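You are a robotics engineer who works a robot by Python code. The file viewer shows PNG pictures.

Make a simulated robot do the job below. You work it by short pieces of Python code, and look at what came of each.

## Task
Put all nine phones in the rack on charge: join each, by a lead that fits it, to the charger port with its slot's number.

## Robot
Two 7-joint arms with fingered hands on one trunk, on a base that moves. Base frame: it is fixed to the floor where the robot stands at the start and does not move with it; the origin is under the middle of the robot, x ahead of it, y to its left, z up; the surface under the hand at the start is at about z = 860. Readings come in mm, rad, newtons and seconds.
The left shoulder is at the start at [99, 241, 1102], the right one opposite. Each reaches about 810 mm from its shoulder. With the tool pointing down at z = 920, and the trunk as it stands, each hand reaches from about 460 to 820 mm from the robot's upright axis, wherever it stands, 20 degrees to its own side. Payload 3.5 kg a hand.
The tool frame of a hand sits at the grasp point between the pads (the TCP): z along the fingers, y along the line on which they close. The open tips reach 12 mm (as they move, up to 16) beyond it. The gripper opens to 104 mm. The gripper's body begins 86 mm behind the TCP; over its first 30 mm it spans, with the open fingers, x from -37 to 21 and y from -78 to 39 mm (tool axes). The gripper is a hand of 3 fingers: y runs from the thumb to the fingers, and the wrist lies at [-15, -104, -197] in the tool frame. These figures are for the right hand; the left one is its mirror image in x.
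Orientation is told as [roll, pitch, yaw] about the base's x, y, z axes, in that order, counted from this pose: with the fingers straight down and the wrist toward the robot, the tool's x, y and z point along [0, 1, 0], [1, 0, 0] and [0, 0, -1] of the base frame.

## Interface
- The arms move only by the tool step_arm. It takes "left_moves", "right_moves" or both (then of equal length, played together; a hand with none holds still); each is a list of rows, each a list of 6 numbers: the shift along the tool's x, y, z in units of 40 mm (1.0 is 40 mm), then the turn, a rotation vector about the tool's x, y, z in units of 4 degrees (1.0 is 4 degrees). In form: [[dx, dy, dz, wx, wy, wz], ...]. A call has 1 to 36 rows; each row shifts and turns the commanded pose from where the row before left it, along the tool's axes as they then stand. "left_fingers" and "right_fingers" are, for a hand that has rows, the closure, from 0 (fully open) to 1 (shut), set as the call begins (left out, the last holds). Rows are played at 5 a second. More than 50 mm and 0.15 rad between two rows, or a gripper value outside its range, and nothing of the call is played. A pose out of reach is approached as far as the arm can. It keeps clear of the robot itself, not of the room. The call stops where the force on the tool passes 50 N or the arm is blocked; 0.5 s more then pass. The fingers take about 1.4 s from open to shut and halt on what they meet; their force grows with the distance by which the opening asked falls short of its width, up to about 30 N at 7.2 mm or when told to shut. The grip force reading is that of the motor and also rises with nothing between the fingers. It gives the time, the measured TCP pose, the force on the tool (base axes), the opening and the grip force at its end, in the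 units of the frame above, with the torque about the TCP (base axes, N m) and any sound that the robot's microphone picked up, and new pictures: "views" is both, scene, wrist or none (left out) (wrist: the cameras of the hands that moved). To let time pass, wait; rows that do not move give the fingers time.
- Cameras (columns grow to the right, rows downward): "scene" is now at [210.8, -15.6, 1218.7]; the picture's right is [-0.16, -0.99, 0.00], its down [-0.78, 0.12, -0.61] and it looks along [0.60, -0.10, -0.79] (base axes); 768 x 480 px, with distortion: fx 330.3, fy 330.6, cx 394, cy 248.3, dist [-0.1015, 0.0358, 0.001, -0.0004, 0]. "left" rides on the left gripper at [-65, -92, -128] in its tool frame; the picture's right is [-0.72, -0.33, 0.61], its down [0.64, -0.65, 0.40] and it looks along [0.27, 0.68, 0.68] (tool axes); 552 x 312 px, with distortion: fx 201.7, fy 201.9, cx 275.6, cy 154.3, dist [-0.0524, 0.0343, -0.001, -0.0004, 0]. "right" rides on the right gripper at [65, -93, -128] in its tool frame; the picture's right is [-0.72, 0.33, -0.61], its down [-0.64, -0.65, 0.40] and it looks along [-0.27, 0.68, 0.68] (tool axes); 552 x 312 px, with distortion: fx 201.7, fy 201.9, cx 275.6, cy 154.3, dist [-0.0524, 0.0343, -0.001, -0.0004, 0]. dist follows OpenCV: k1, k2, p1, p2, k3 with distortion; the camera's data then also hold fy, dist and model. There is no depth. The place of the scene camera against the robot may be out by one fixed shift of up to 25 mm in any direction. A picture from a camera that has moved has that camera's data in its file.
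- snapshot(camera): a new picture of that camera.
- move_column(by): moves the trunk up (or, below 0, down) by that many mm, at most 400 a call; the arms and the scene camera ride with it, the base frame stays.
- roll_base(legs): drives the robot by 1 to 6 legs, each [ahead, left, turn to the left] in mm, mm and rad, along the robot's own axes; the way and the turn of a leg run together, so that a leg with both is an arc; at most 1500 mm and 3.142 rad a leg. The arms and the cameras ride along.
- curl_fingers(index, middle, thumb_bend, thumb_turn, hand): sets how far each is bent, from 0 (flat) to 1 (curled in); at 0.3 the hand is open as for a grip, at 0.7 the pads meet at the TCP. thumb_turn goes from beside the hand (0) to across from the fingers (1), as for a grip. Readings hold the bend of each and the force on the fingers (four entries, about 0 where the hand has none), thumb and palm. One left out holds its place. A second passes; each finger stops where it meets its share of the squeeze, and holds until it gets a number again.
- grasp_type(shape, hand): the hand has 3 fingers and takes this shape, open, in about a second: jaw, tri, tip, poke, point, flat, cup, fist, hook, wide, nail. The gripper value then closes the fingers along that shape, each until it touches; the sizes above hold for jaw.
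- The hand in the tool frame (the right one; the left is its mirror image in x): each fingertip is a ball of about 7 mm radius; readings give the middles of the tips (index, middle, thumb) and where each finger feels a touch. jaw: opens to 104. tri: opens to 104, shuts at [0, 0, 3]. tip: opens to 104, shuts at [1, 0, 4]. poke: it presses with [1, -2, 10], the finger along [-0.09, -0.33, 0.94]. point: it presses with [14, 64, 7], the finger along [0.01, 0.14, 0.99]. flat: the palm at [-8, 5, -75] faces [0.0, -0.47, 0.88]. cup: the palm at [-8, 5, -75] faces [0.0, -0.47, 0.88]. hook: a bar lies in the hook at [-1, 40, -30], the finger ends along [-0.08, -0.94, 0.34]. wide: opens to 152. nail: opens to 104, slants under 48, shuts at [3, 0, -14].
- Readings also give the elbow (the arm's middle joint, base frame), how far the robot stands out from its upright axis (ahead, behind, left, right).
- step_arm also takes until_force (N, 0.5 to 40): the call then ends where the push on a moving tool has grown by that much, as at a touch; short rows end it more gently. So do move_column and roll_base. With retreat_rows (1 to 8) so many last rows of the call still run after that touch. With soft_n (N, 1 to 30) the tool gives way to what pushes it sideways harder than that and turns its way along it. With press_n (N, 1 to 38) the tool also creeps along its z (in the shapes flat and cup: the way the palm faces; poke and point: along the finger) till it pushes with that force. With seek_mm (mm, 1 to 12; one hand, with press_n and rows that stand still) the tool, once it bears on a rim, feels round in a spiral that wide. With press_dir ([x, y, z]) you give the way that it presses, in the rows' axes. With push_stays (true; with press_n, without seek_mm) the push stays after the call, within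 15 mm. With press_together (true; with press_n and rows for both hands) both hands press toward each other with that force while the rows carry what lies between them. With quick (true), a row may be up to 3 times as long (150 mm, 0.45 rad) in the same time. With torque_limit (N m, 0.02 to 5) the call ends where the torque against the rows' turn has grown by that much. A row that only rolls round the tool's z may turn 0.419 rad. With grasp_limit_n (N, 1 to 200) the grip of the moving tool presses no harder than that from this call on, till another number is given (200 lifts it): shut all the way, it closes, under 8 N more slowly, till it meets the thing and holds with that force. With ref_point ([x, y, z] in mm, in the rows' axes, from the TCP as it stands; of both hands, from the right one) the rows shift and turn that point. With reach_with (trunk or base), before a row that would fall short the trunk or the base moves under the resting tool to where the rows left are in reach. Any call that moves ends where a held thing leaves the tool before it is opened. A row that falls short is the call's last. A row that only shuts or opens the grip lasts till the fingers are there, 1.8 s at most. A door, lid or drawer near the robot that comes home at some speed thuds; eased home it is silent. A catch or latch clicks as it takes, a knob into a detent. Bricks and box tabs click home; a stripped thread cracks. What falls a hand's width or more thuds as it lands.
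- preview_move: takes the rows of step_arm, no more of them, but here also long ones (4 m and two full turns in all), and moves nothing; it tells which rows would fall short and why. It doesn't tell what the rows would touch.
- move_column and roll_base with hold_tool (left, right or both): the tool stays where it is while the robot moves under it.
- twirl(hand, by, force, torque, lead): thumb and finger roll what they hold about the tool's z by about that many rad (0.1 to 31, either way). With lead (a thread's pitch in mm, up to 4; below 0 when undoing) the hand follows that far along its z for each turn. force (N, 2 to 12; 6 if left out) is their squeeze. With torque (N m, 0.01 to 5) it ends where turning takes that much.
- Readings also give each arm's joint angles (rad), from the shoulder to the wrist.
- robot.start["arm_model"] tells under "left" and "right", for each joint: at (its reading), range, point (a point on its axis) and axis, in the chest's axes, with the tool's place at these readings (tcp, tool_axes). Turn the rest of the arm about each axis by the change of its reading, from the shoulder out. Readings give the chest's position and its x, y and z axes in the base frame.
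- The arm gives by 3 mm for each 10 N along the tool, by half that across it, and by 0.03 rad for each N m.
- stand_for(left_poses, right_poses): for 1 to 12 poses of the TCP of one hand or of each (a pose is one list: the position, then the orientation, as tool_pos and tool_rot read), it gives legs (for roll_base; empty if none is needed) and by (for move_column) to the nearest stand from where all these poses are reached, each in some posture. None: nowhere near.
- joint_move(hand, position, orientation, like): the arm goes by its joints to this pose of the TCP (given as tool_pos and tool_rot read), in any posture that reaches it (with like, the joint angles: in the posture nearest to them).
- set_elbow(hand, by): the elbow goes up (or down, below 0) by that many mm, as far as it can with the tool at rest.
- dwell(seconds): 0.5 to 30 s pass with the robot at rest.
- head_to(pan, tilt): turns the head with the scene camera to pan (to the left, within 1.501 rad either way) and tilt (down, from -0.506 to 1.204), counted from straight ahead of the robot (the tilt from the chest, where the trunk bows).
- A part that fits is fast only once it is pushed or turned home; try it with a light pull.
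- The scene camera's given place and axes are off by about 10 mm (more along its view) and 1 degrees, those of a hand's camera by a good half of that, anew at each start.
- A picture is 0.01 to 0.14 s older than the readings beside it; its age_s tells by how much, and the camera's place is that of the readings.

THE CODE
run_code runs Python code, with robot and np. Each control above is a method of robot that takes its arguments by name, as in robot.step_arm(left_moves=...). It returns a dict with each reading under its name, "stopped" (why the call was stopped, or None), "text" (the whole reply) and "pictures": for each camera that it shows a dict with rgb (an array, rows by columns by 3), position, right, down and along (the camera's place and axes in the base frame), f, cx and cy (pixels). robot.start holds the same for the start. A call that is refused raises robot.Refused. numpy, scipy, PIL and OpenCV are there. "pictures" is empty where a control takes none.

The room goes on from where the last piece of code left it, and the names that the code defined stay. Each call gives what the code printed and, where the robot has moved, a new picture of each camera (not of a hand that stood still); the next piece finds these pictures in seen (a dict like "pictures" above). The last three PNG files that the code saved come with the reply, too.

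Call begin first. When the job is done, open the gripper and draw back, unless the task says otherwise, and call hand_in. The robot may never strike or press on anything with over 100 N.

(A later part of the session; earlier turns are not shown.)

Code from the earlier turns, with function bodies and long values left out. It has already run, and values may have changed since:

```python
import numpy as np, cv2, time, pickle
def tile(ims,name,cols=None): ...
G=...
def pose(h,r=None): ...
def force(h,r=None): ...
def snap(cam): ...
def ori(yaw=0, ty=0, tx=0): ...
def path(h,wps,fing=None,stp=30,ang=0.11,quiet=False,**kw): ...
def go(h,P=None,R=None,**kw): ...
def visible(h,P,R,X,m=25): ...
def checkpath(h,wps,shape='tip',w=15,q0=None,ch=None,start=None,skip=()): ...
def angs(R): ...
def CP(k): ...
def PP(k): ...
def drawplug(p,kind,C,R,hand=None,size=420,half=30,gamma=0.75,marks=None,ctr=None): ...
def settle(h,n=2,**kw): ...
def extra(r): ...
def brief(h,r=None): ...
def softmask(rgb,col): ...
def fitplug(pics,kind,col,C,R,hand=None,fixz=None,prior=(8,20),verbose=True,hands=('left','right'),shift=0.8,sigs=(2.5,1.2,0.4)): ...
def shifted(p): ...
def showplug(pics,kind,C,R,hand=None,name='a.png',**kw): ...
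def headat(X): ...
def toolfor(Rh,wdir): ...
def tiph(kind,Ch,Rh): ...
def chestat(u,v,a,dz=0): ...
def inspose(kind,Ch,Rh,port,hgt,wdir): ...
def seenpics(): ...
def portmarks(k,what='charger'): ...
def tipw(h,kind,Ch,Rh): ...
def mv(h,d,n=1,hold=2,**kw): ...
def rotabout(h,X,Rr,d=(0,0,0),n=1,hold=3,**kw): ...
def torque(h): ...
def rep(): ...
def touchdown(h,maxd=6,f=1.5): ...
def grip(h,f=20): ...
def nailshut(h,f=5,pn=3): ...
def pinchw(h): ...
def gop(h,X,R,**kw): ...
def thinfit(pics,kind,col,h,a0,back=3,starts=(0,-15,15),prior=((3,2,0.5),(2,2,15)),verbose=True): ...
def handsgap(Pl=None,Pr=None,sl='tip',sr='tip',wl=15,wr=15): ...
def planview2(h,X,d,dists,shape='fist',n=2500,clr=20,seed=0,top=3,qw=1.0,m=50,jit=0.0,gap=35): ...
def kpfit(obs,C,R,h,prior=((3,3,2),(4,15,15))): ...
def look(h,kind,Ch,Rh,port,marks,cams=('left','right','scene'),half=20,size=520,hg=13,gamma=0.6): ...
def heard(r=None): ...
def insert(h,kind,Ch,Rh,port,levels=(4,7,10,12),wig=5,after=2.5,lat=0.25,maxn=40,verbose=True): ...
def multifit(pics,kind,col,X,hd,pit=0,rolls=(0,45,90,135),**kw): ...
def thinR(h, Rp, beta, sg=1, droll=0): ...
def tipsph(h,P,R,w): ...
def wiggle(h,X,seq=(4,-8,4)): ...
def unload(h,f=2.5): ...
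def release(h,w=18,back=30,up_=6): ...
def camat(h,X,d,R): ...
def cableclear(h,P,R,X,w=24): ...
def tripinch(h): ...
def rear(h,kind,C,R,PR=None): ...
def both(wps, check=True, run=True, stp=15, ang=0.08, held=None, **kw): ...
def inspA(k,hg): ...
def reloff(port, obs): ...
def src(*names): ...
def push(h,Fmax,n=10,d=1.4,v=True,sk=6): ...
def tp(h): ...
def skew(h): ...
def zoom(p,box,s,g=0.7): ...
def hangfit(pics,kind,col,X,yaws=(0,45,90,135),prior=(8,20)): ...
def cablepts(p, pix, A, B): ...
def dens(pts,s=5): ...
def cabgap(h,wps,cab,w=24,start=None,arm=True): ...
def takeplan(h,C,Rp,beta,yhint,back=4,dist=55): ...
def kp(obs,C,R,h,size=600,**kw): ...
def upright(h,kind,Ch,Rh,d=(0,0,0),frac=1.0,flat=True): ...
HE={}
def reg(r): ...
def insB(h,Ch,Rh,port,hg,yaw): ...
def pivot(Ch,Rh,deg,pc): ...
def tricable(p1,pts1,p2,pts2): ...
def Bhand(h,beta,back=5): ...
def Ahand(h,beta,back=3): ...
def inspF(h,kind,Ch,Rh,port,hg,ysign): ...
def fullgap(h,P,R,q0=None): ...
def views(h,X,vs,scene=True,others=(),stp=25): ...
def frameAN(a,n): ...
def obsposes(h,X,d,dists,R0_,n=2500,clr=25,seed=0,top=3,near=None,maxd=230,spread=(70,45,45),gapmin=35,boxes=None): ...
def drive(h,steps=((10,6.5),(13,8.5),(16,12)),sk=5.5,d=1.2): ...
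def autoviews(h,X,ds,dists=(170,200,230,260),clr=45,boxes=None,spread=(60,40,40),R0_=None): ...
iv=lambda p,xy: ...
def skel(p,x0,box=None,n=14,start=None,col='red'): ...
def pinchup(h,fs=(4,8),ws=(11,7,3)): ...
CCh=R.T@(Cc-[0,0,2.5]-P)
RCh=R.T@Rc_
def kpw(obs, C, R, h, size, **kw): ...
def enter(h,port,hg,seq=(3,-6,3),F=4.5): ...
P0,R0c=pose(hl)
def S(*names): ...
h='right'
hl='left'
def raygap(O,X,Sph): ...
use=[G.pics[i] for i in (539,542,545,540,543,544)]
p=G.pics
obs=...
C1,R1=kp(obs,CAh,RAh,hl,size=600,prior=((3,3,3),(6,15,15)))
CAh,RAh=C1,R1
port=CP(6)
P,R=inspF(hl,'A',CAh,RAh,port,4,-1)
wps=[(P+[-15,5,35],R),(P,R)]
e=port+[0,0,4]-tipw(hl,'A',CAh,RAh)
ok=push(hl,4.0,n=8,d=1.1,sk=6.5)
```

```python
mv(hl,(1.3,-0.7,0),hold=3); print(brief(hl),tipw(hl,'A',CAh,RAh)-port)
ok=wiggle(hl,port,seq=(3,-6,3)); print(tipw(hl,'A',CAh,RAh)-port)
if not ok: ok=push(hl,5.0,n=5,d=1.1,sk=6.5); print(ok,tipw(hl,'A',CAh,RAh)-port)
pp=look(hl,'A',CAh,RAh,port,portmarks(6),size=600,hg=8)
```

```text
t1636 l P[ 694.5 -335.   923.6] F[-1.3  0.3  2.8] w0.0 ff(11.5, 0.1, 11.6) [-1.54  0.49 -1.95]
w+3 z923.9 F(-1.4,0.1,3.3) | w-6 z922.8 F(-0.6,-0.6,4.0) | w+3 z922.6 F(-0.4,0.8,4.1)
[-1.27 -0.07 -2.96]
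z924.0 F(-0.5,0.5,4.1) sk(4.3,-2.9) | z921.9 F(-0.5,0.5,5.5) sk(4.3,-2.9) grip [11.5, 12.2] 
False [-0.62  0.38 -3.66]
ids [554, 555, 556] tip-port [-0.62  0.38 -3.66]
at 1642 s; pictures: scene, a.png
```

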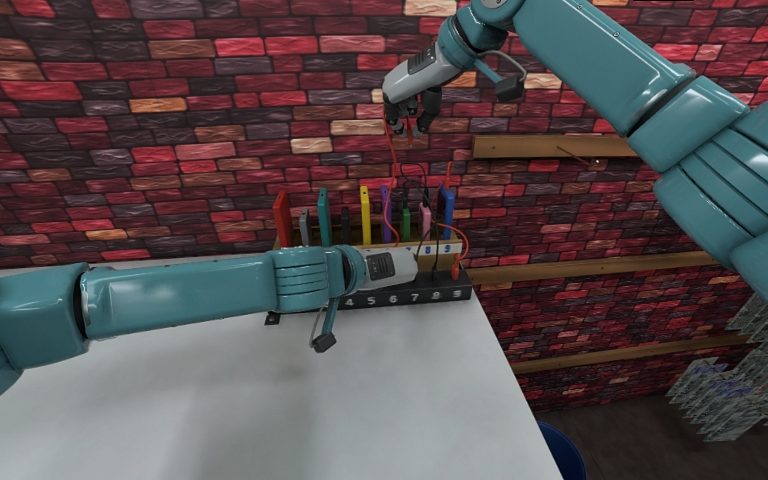

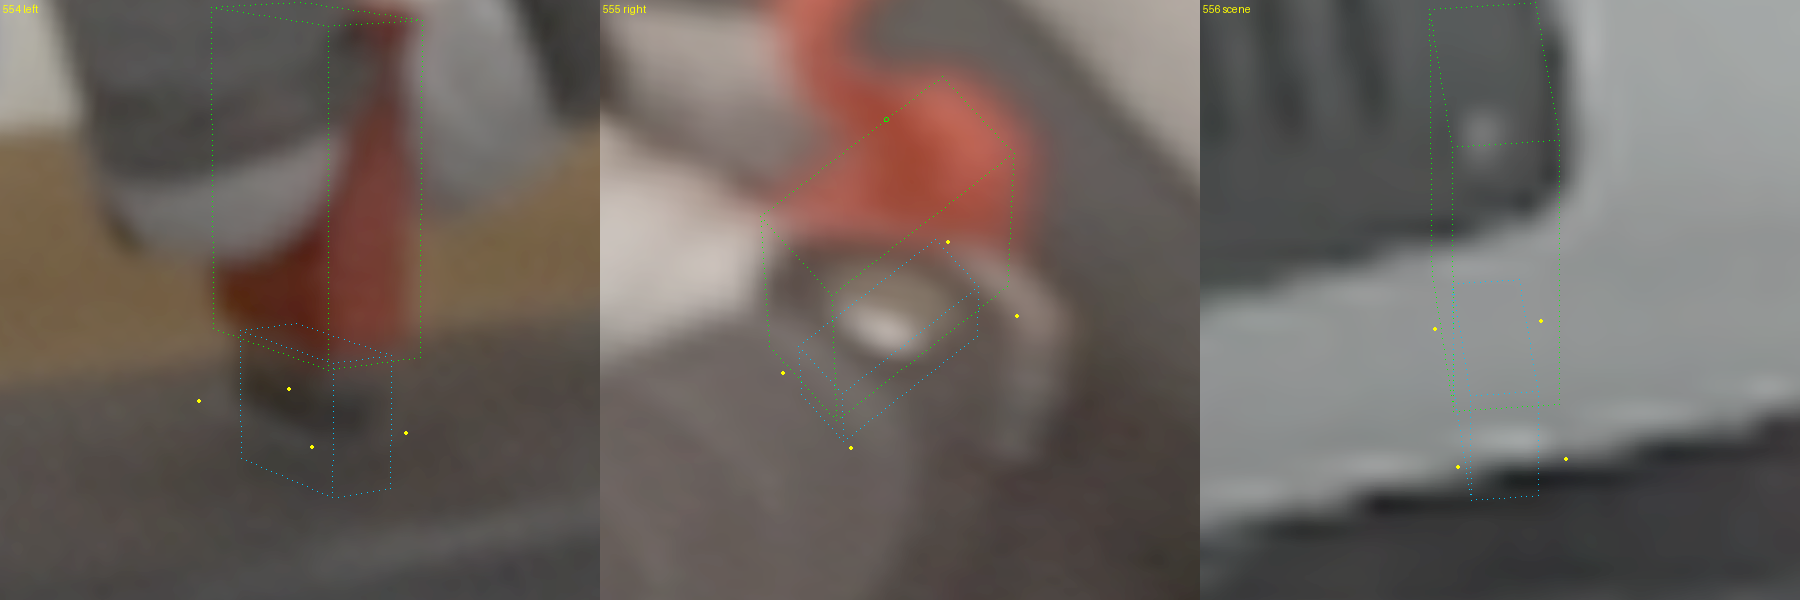

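```python
ok=drive(hl,steps=((13,8.5),(16,12)),sk=6.5); print(ok,tipw(hl,'A',CAh,RAh)-port); tp(hl)
pp=look(hl,'A',CAh,RAh,port,portmarks(6),size=600,hg=8)
```

```text
z919.9 F(-0.5,1.9,4.8) sk(-0.4,-3.0) | z919.7 F(-1.1,1.0,5.7) sk(-0.4,-3.0) | z919.2 F(-0.3,-1.0,5.9) sk(4.5,-2.9) | z917.9 F(-1.4,0.5,6.3) sk(1.9,-1.5) | z917.7 F(-1.3,0.1,7.3) sk(1.9,-1.5) | z917.4 F(-1.8,1.0,8.4) sk(3.4,-1.3) | z917.4 F(-2.0,0.2,9.8) sk(3.4,-1.3) grip [14.5, 15.5] 
z916.9 F(-2.6,1.9,12.5) sk(3.7,-2.2) grip [17.0, 19.0] 
False [-2.23 -1.45 -8.65]
left tip [0.67, 1.0, 0.69, 1.0] [[-1.2, 6.6, 5.4], [8.0, -1.4, -57.8], [2.5, -10.0, 3.2]] 0.1 [17.0, 19.0] [[-0.4, 3.4, 3.3], None, [1.1, -4.6, 2.9]]
ids [557, 558, 559] tip-port [-2.23 -1.45 -8.65]
at 1651 s; pictures: scene, left, a.png
```

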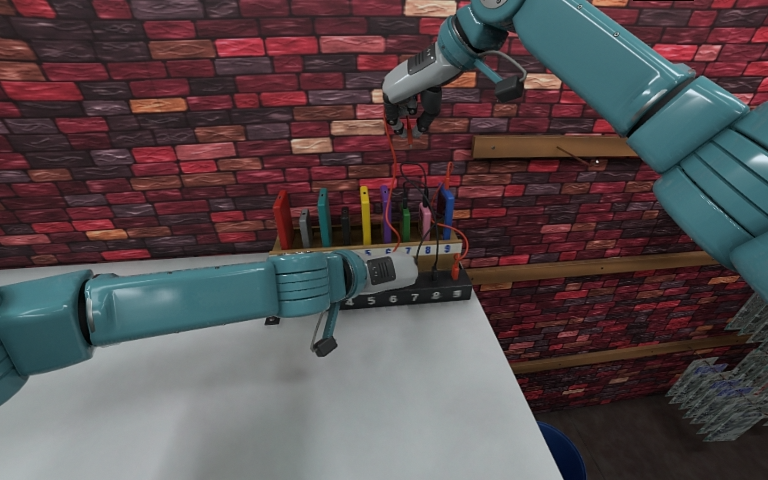

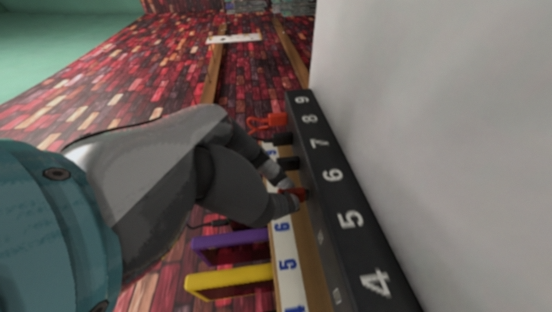

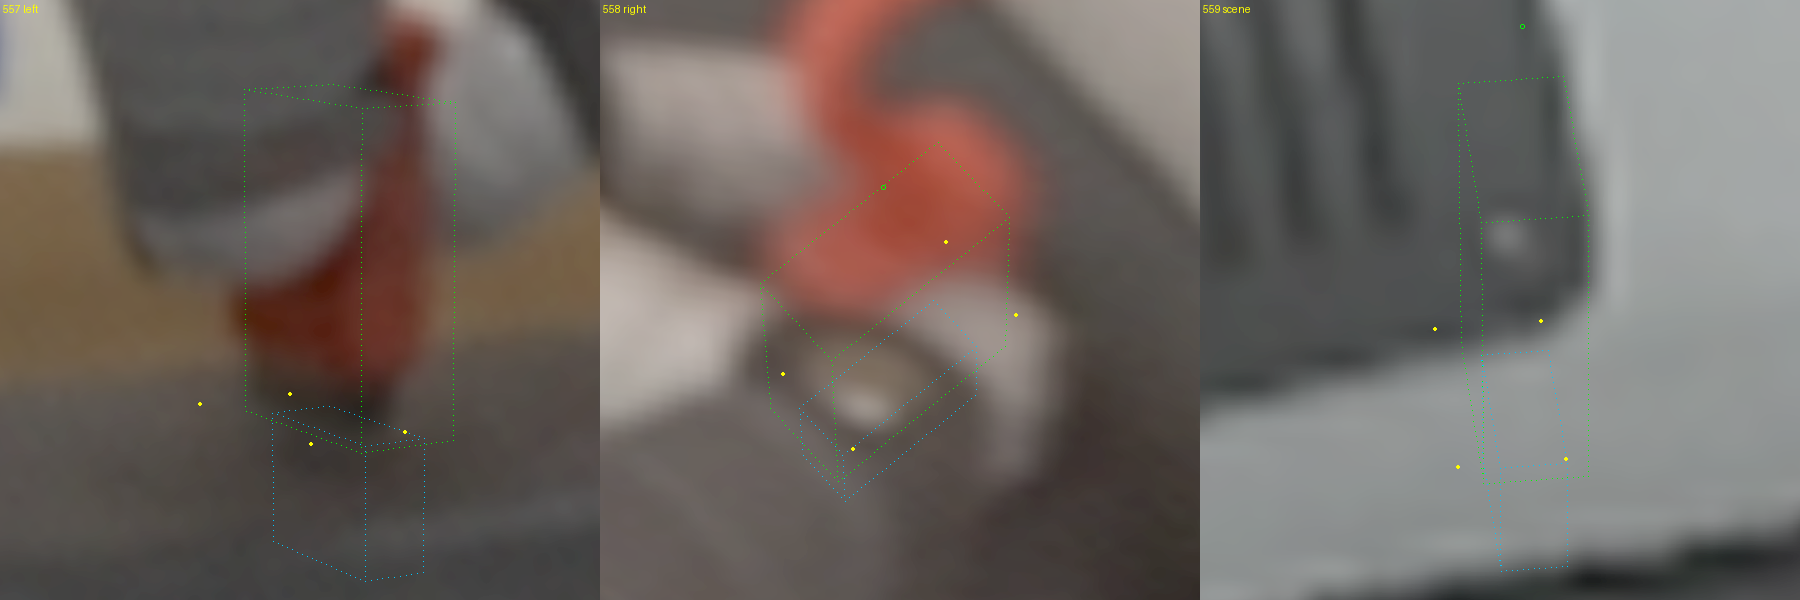

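```python
def center(h,n=4,k=0.55,tol=0.8):
    for i in range(n):
        F=force(h)
        if np.hypot(F[0],F[1])<tol: break
        d=np.clip(k*F[:2],-1.3,1.3); mv(h,(d[0],d[1],0),hold=3); hd=heard()
        print('c',d.round(1),pose(h)[0].round(1),force(h).round(1),'sk %.1f'%skew(h),hd or '')
        if hd: return True
    return False
mv(hl,(0,1.3,0),hold=3); print(brief(hl),heard())
ok=heard() or center(hl,n=3)
pp=look(hl,'A',CAh,RAh,port,portmarks(6),size=600,hg=8); tp(hl)
```

```text
t1652 l P[ 694.1 -335.7  915.6] F[-2.5  0.   8.5] w0.1 ff(17.6, 0.0, 18.0) []
c [-1.3  0. ] [ 692.6 -335.4  915.1] [-1.   0.   7.9] sk -2.0 ['heard: snap']
ids [560, 561, 562] tip-port [ -3.46  -0.07 -10.45]
left tip [0.67, 1.0, 0.69, 1.0] [[-1.2, 6.6, 5.4], [8.0, -1.4, -57.8], [0.8, -9.5, 3.8]] 0.1 [17.4, 17.4] [[0.1, 3.5, 4.1], None, [1.4, -5.1, 3.2]]
at 1653 s; pictures: scene, a.png
```

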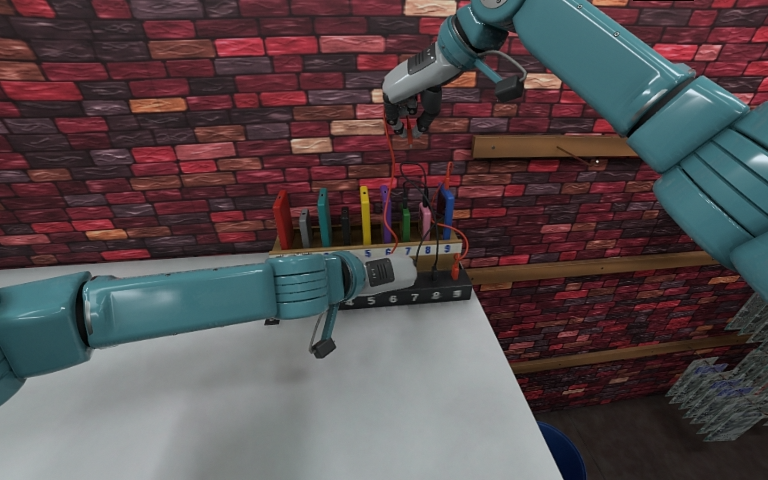

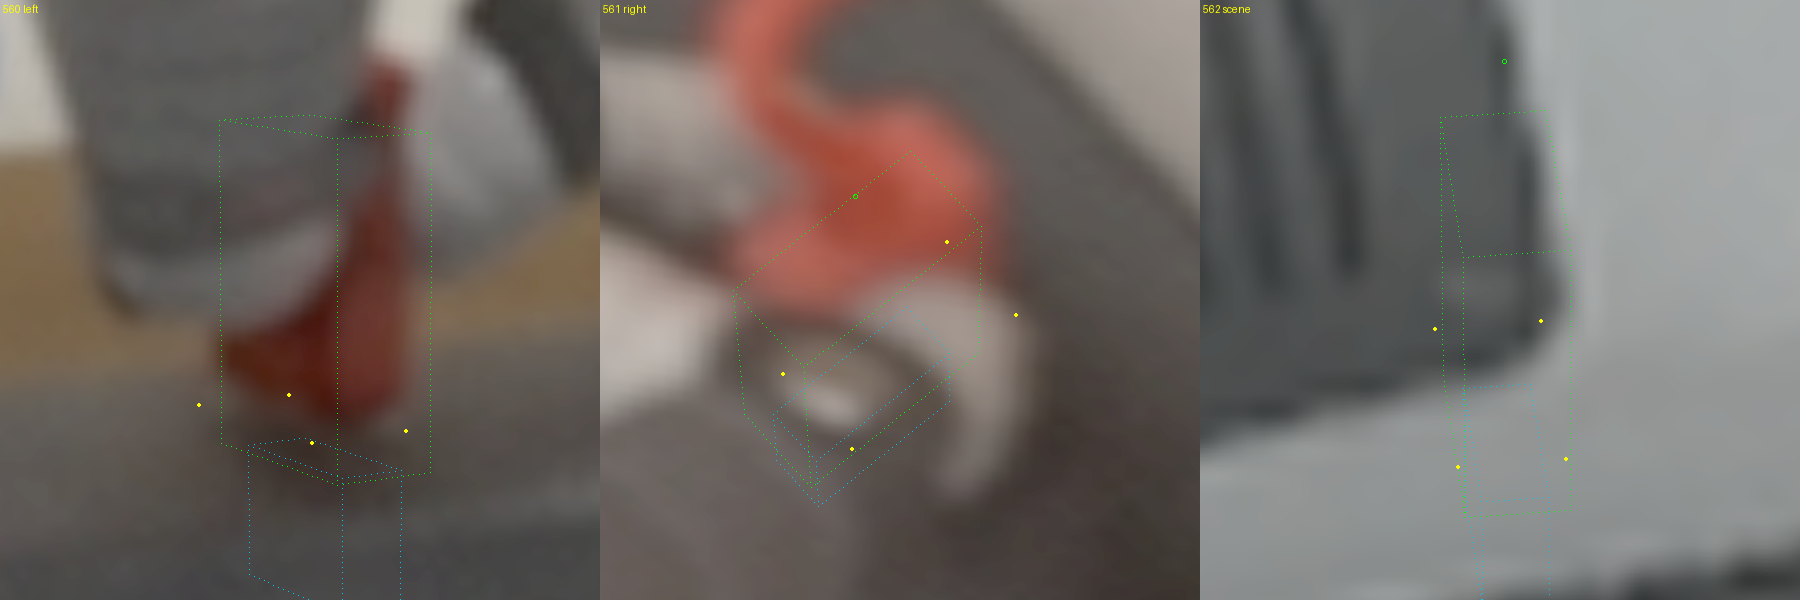

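```python
push(hl,10,n=2,d=1.0,sk=7)
release(hl,w=18,back=30,up_=6); settle(hl,2)
pp=[snap('left'),snap('scene'),snap('right')]
RA0=np.c_[[0,0,-1.],[-1,0,0],[0,1,0]]
tile([drawplug(p_,'A',port+[0,0,11],RA0,None,half=25,size=600,gamma=0.6) for p_ in pp],'a.png',3)
```

```text
z912.6 F(-1.5,1.0,8.3) sk(3.4,-2.2) | z912.5 F(-1.7,0.2,9.2) sk(3.4,-2.2) grip [17.4, 17.2] 
unloaded [-0.69  0.22  1.  ]
t1660 l P[ 671.9 -329.1  938.1] F[-0.1  0.1  0.3] w18.4 ff(0.0, 0.0, 0.0) err 3.3 mm 0.2 deg
at 1660 s; pictures: scene, left, a.png
```

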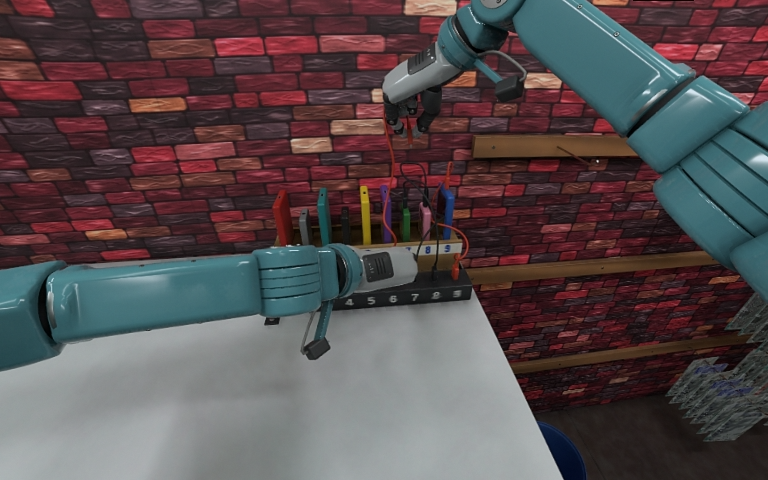

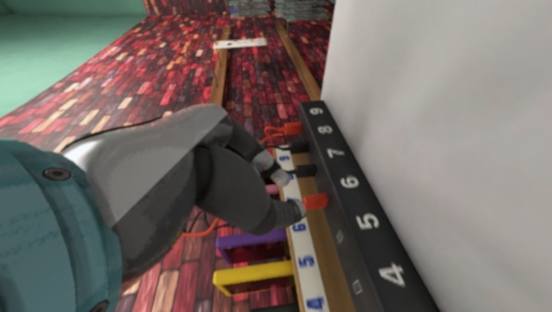

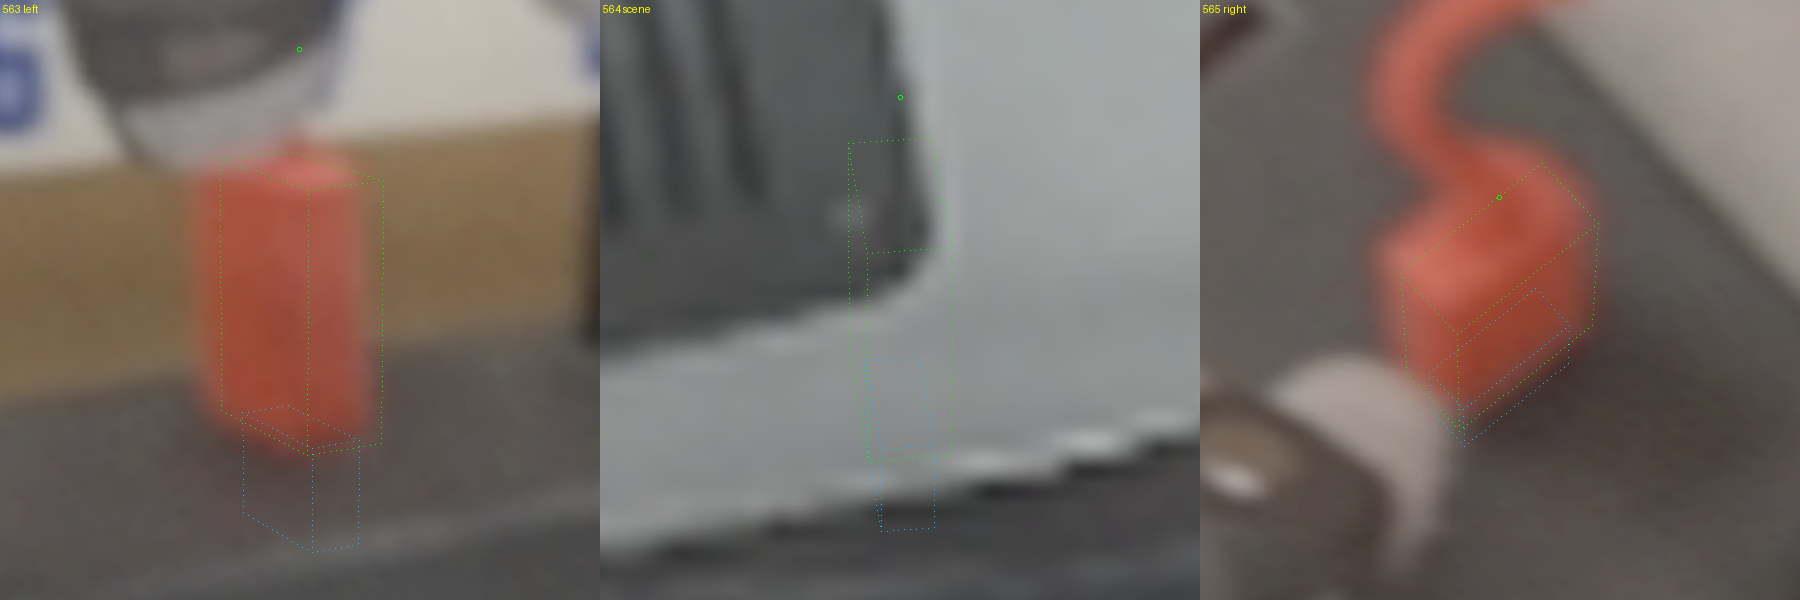

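```python
go(hl,pose(hl)[0]+[-55,25,35],stp=12,until_force=3.5)
port=PP(6)
P,R=inspF(h,'C',CCh,RCh,port,28,1); print(P,angs(R)); print(checkpath(h,[(P,R)]),fullgap(h,P,R))
go(h,P,R,stp=8,ang=0.06,until_force=3); settle(h,3); tp(h)
res=obsposes(hl,port+[0,0,10],(-0.3,0.93,0.22),(110,130,150,170),ori(-60,30,0),spread=(50,45,45),clr=25,top=4,n=3000)
```

```text
t1663 l P[ 616.  -305.7  974.4] F[-0.1  1.1  0.7] w18.4 ff(0.0, 0.1, 0.1) err 2.3 mm 0.3 deg
[ 803.47 -333.68 1075.67] [ 90.16 -37.11  -0.28]
{'hand': (46.8, 'phones', 28), 'arm': (144.2, 'wall', 13), 'err': np.float64(1.5), 'jump': np.float64(0.34), 'q': array([ 1.96, -0.05, -1.02,  0.2 ,  1.62, -1.15, -1.62])} (148.0, np.float64(1.5))
t1667 r P[ 803.2 -333.6 1076.3] F[-0.1 -0.  -0.1] w7.4 ff(9.8, 0.0, 9.6) err 0.7 mm 0.4 deg
right tip [0.69, 1.0, 0.68, 1.0] [[0.8, 7.8, 2.9], [-8.2, -1.9, -58.4], [0.2, -8.5, 2.4]] 7.4 [9.6, 9.6] [[1.4, 4.1, 2.6], None, [0.6, -2.7, 2.1]]
at 1668 s; pictures: scene, right, left
```

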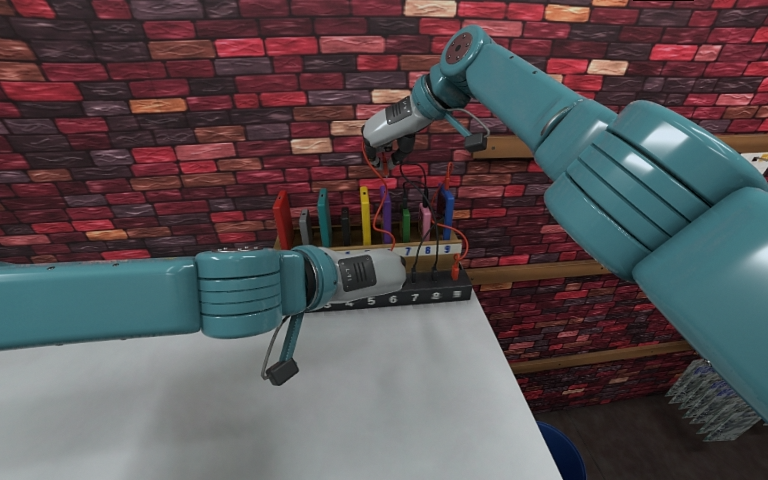

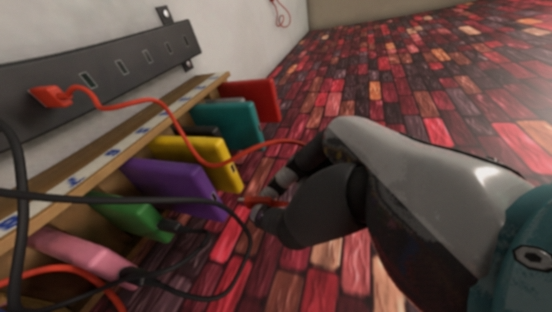

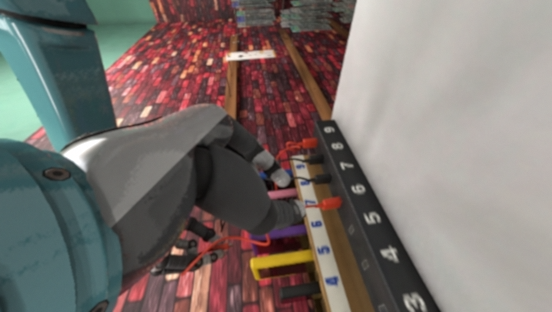

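```python
for d in ((-0.5,0.85,0.2),(-0.65,0.75,0.15),(-0.3,0.9,0.3)):
    print(d); res_=obsposes(hl,port+[0,0,10],d,(130,160,190,220,250),ori(-50,20,0),spread=(70,50,50),clr=22,top=3,n=3000)
    globals()['res%d'%int(-d[0]*100)]=res_
```

```text
(-0.5, 0.85, 0.2)
324 250 [ 821. -233. 1077.] [-63.  26. -42.]
329 250 [ 829. -221. 1080.] [-74.  54. -21.]
331 250 [ 825. -226. 1103.] [-56.  33. -49.]
(-0.65, 0.75, 0.15)
291 220 [ 830. -229. 1076.] [-41.  23. -50.]
291 220 [ 827. -237. 1081.] [-44.  30. -49.]
311 250 [ 814. -195. 1075.] [-40.  35. -42.]
(-0.3, 0.9, 0.3)
at 1668 s; pictures: none, as the robot has not moved
```

```python
P=np.array([690,-235,1030.]); R=ori(-65,35,-15)
print(checkpath(hl,[(P,R)]),fullgap(hl,P,R),visible(hl,P,R,port),P+R@HE[hl][0])
go(hl,P,R,stp=15,until_force=3.5)
P,R=inspF(h,'C',CCh,RCh,port,8,1); go(h,P,R,stp=5,until_force=2.5); settle(h,3)
pp=look(h,'C',CCh,RCh,port,portmarks(6,'phone'),size=600,hg=14,half=24)
```

```text
{'hand': (68.2, 'phones', 28), 'arm': (202.5, 'table', 13), 'err': np.float64(0.1), 'jump': np.float64(0.17), 'q': array([ 2.09,  0.54, -1.79,  1.65,  1.23, -0.56, -0.02])} (76.4, np.float64(0.2)) False [ 534.06 -168.6  1082.17]
t1673 l P[ 690.5 -236.2 1030.7] F[-0.  -0.9  0. ] w18.4 ff(0.1, 0.1, 0.0) err 1.5 mm 0.3 deg
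t1675 r P[ 804.7 -334.8 1053.9] F[ 0.   0.  -0.5] w7.4 ff(9.5, 0.0, 9.6) err 2.4 mm 0.5 deg
ids [566, 567, 568] tip-port [-0.39 -2.23  6.33]
at 1675 s; pictures: scene, right, left, a.png
```

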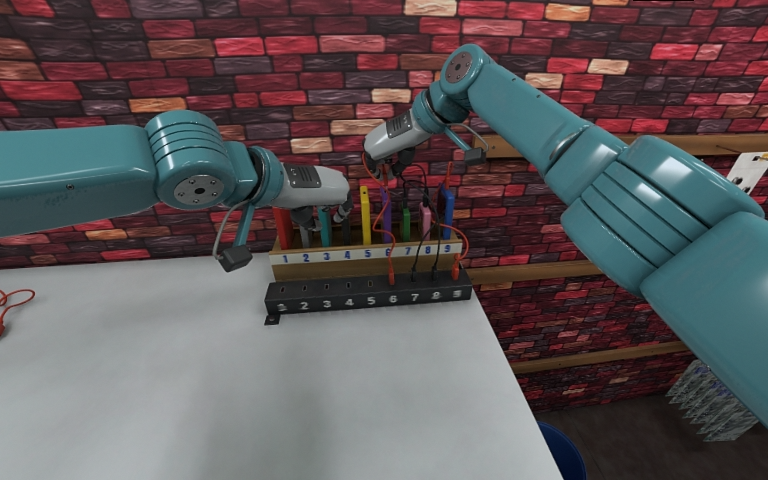

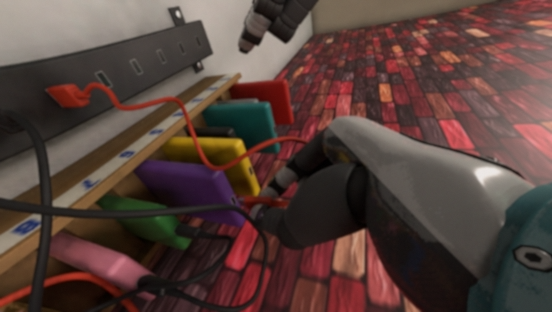

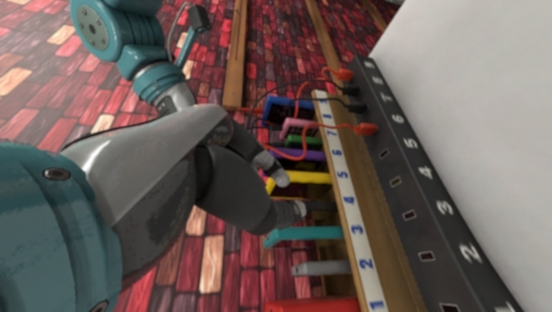

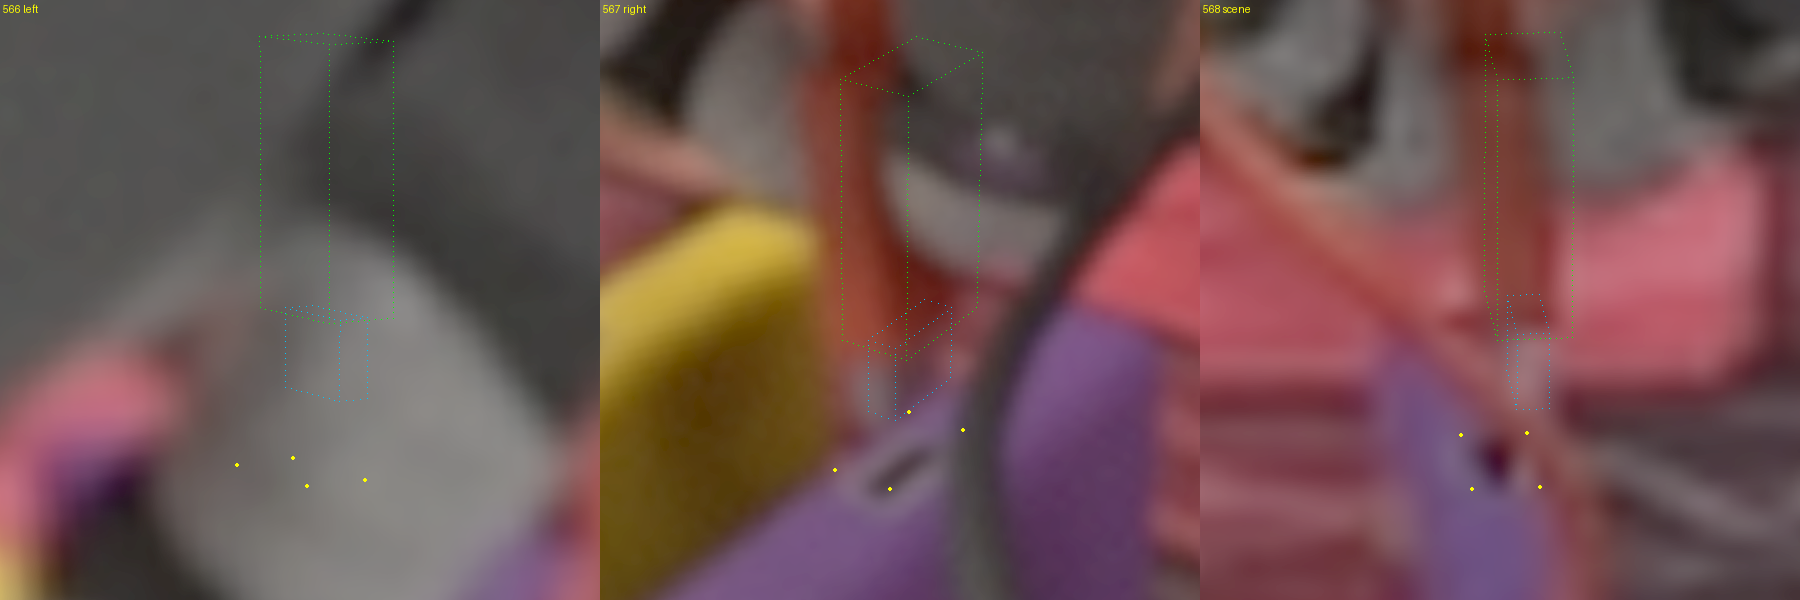

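```python
best=None
for d in ((-0.6,0.78,0.15),(-0.7,0.7,0.12),(-0.75,0.62,0.2)):
    r_=obsposes(hl,port+[0,0,10],d,(190,220,250,280),ori(-30,20,-20),spread=(60,50,50),clr=35,top=2,n=3000)
    for x in r_: print('   ',checkpath(hl,[(x[2],x[3])])['hand'])
    globals()['res%d'%int(-d[0]*100)]=r_
```

```text
301 220 [ 817. -251. 1120.] [-46.  31. -64.]
303 220 [ 813. -258. 1118.] [-50.  26. -64.]
    (43.7, 'phones', 36)
    (42.2, 'phones', 36)
283 220 [ 815. -236. 1097.] [-36.  34. -56.]
283 220 [ 815. -240. 1089.] [-39.  21. -58.]
    (35.7, 'phones', 36)
    (29.0, 'phones', 36)
265 220 [ 816. -177. 1088.] [-15.  20. -51.]
266 220 [ 815. -202. 1101.] [-22.  35. -50.]
    (31.0, 'phones', 36)
    (40.6, 'phones', 36)
at 1675 s; pictures: none, as the robot has not moved
```

```python
_,_,P,R=res70[0]; print(P+R@HE[hl][0],fullgap(hl,P,R))
wps=[(P+[-70,0,15],R),(P,R)]; print(checkpath(hl,wps))
path(hl,wps,stp=15,until_force=3.5); settle(hl,2)
pp=look(h,'C',CCh,RCh,port,portmarks(6,'phone'),size=600,hg=14,half=24)
```

```text
[ 651.32 -179.31 1060.33] (40.3, np.float64(0.0))
{'hand': (51.7, 'phones', 36), 'arm': (122.5, 'phones', 13), 'err': np.float64(0.2), 'jump': np.float64(0.24), 'q': array([ 1.73,  0.44, -1.41,  1.22,  0.42, -0.13,  0.45])}
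t1682 l P[ 815.9 -234.4 1094.7] F[0.1 0.3 0.5] w18.4 ff(0.0, 0.1, 0.0) err 3.1 mm 0.2 deg
ids [569, 570, 571] tip-port [-0.27 -2.3   6.23]
at 1683 s; pictures: scene, left, a.png
```

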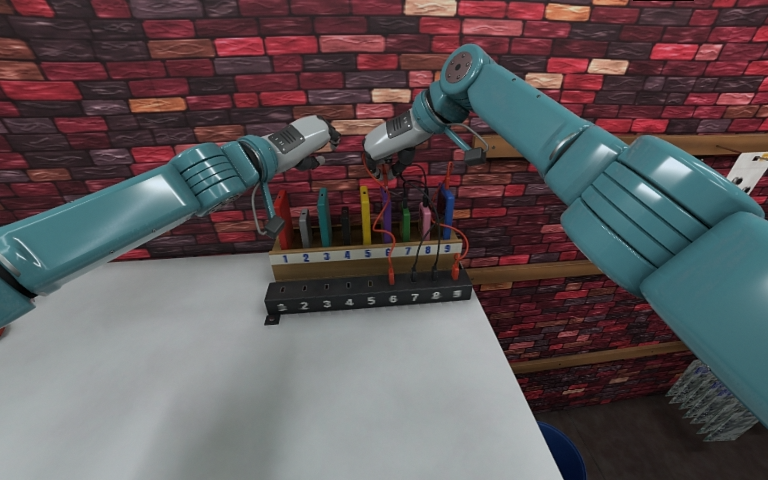

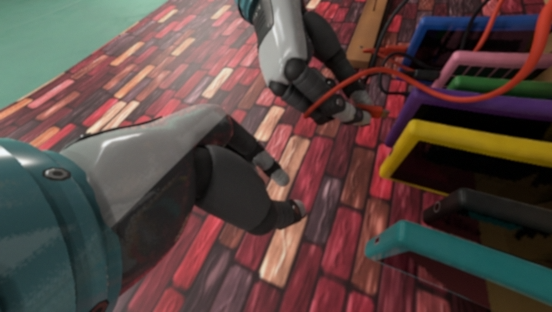

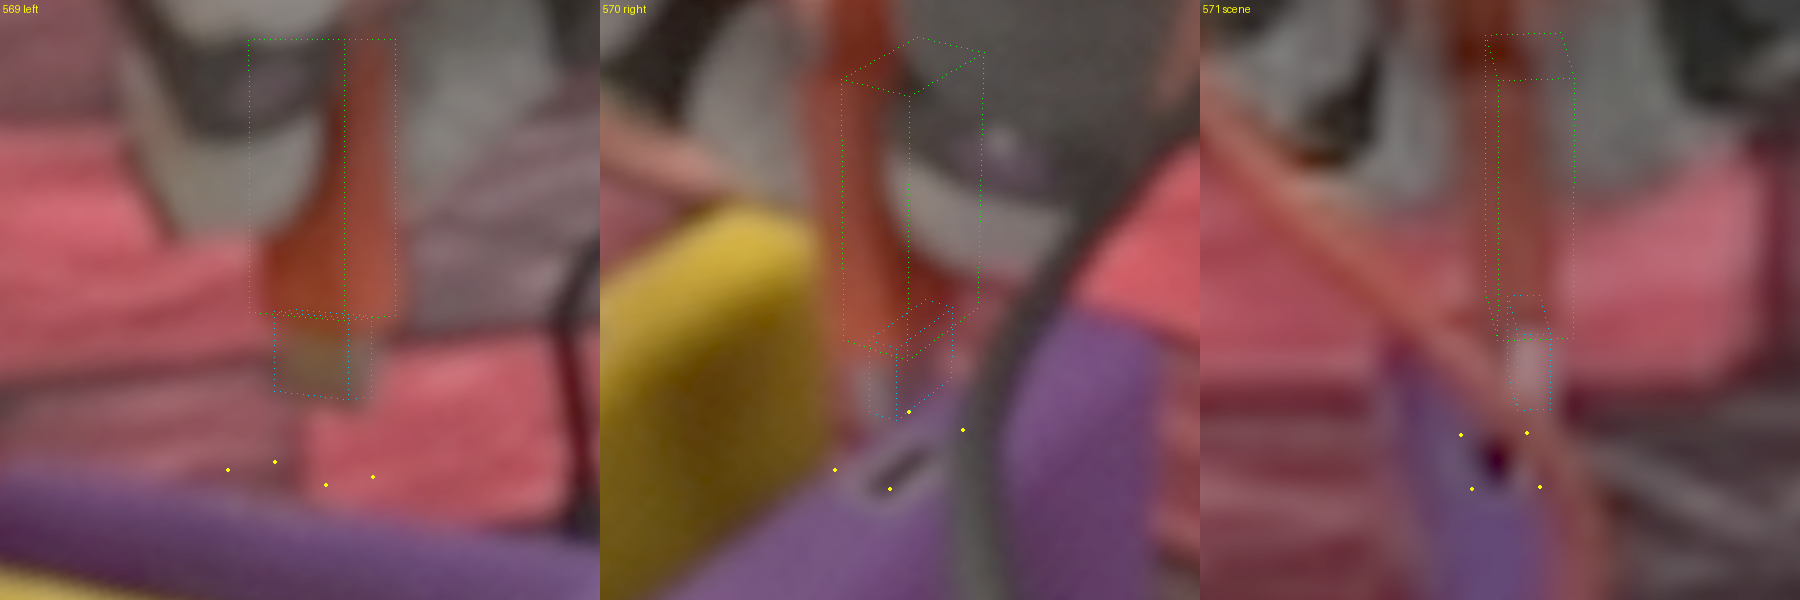

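```python
p=G.pics
obs=[(p[569],(280,402),(17.5,4.2,1.3)),(p[569],(380,412),(17.5,-4.2,-1.3)),(p[569],(265,330),(11,5.25,3)),(p[569],(410,332),(11,-5.25,-3)),(p[569],(395,52),(-11,-5.25,-3)),
(p[570],(203,80),(-11,-5.25,3)),(p[570],(220,347),(11,-5.25,3)),(p[570],(268,425),(17.5,-4.2,0)),
(p[571],(331,410),(17.5,-4.2,0)),(p[571],(320,335),(11,-5.25,0)),(p[571],(295,80),(-11,-5.25,0))]
CCh,RCh=kpw(obs,CCh,RCh,h,600)
port=PP(6)+[-0.7,0.2,-0.8]
print(tipw(h,'C',CCh,RCh)-port)
upright(h,'C',CCh,RCh,d=port+[0,0,4]-tipw(h,'C',CCh,RCh))
pp=look(h,'C',CCh,RCh,port,[m-PP(6)+port for m in portmarks(6,'phone')],size=600,hg=12,half=22)
```

```text
kp change [ 0.2  1.4  1.6  1.6  4.3 -0.6] rms 0.23 C [3.9 1.3 5. ] a [0.594, -0.08, 0.801]
world axes [[0.006, -0.074, -0.997], [-1.0, 0.02, -0.007], [0.021, 0.997, -0.074]]
[-0.81 -2.19  6.89]
turn [4.2 0.4 1.2]
ids [572, 573, 574] tip-port [-0.52  1.23  4.95]
at 1684 s; pictures: scene, right, a.png
```

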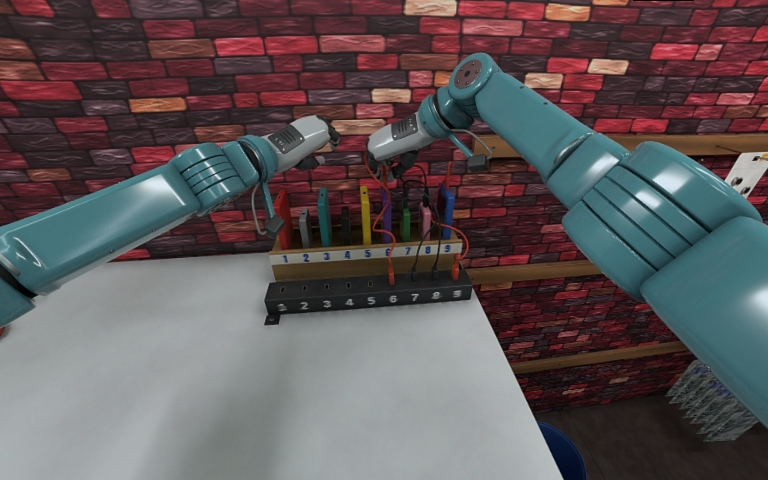

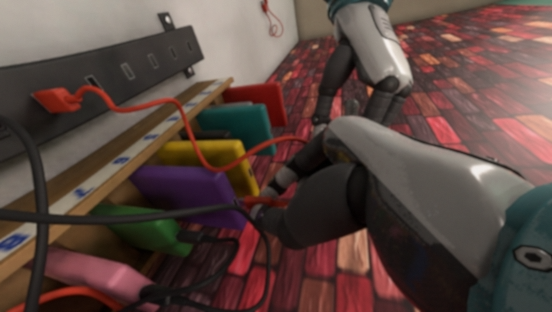

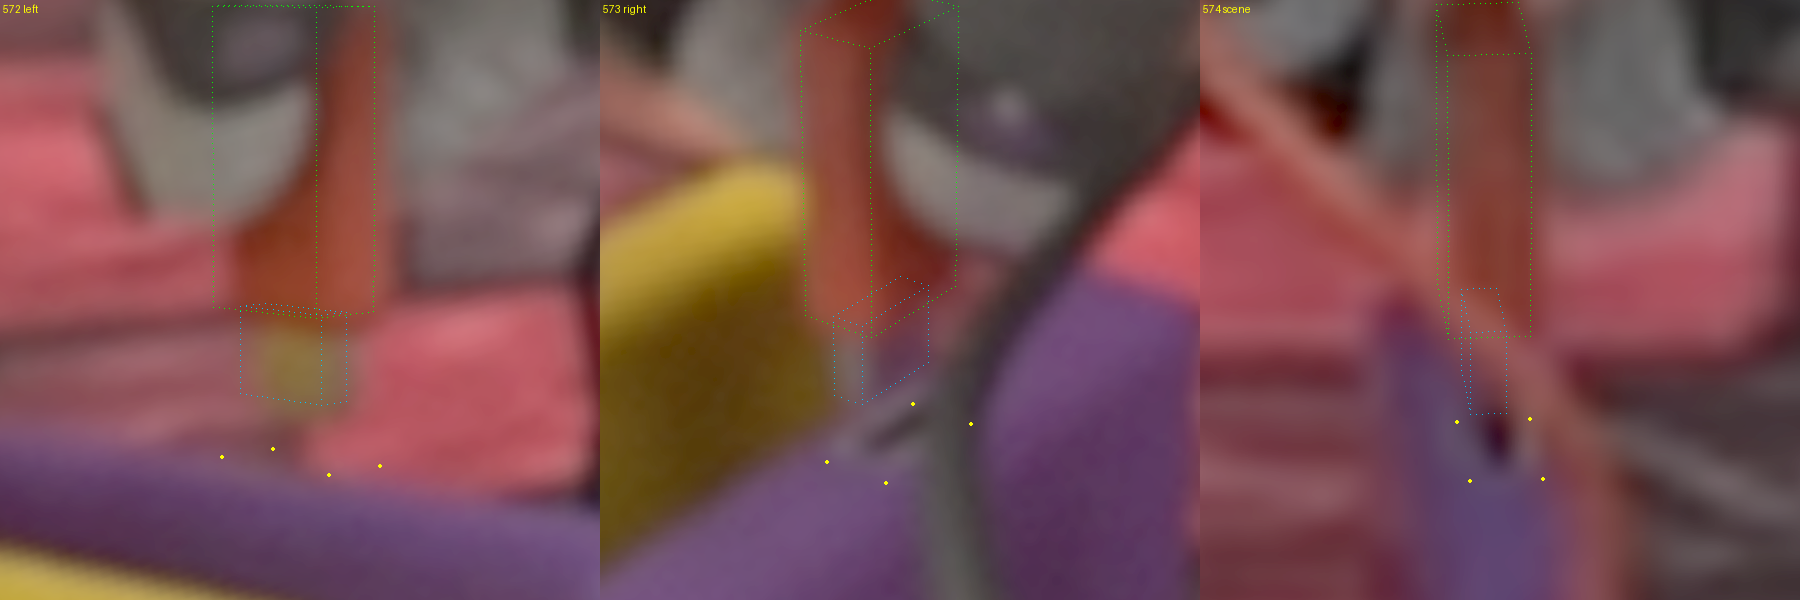

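```python
port=PP(6)+[0,0.3,0]
mv(h,(1.5,-0.4,-2.0),hold=3)
pp=look(h,'C',CCh,RCh,port,[m-PP(6)+port for m in portmarks(6,'phone')],size=600,hg=10,half=20)
```

```text
ids [575, 576, 577] tip-port [0.8  0.16 2.06]
at 1685 s; pictures: scene, a.png
```

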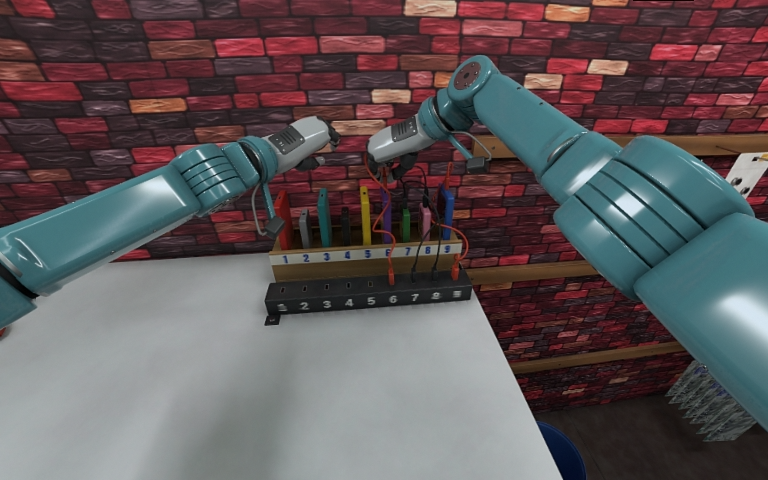

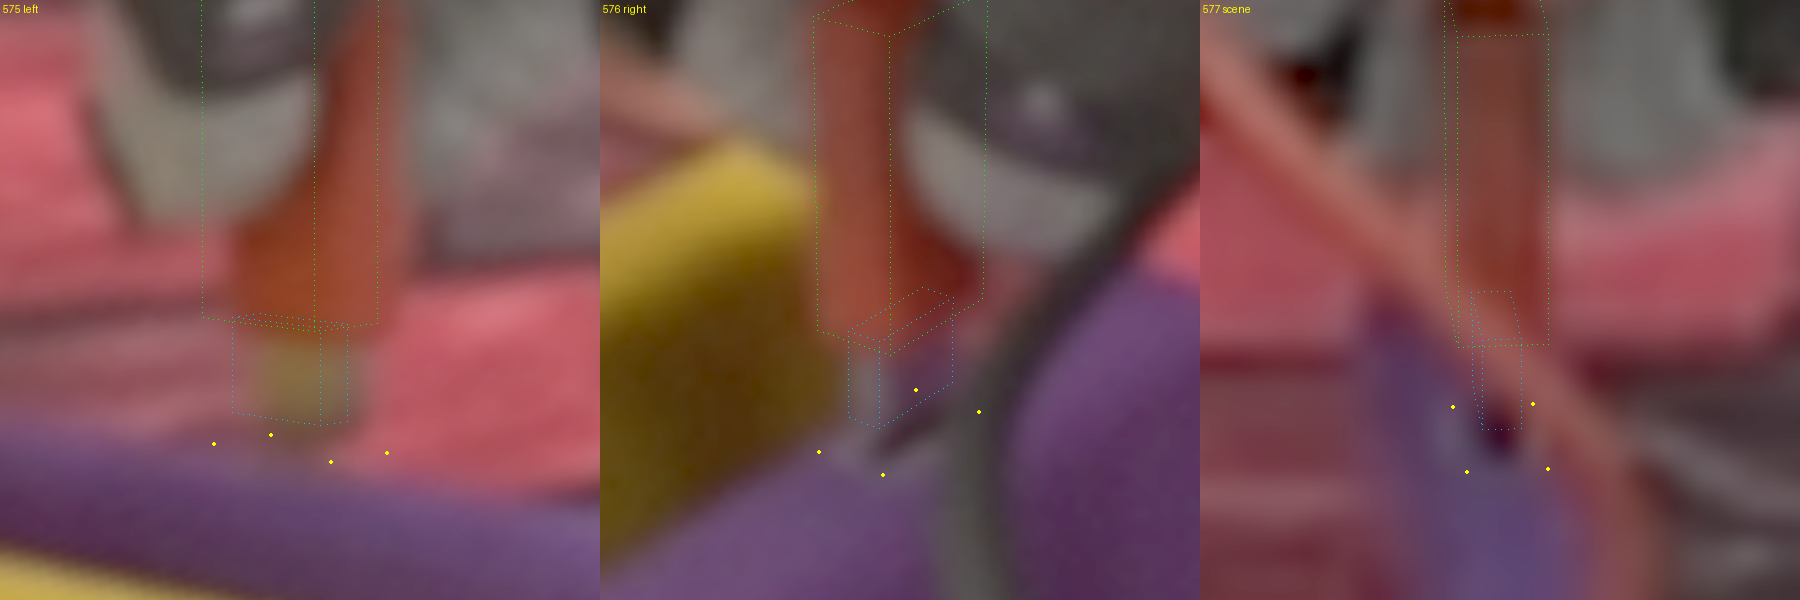

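```python
ok=push(h,4.0,n=8,d=1.1,sk=5.5); print(ok,tipw(h,'C',CCh,RCh)-port)
pp=look(h,'C',CCh,RCh,port,[m-PP(6)+port for m in portmarks(6,'phone')],size=600,hg=10,half=20)
```

```text
z1048.0 F(0.1,1.7,-0.7) sk(-0.6,-0.5) | z1049.1 F(-0.5,0.9,0.7) sk(-0.6,-0.5) | z1046.2 F(0.4,0.0,2.1) sk(-0.6,-0.5) | z1045.7 F(0.2,-0.2,1.7) sk(-0.6,-0.5) | z1044.0 F(0.2,-0.5,3.0) sk(-1.2,-2.1) | z1043.7 F(0.1,-0.3,3.3) sk(-1.2,-2.1) | z1044.5 F(0.4,0.9,5.1) sk(0.0,-1.7) grip [10.2, 10.3] 
False [-0.58  2.55 -3.25]
ids [578, 579, 580] tip-port [-0.58  2.55 -3.25]
at 1692 s; pictures: scene, right, a.png
```

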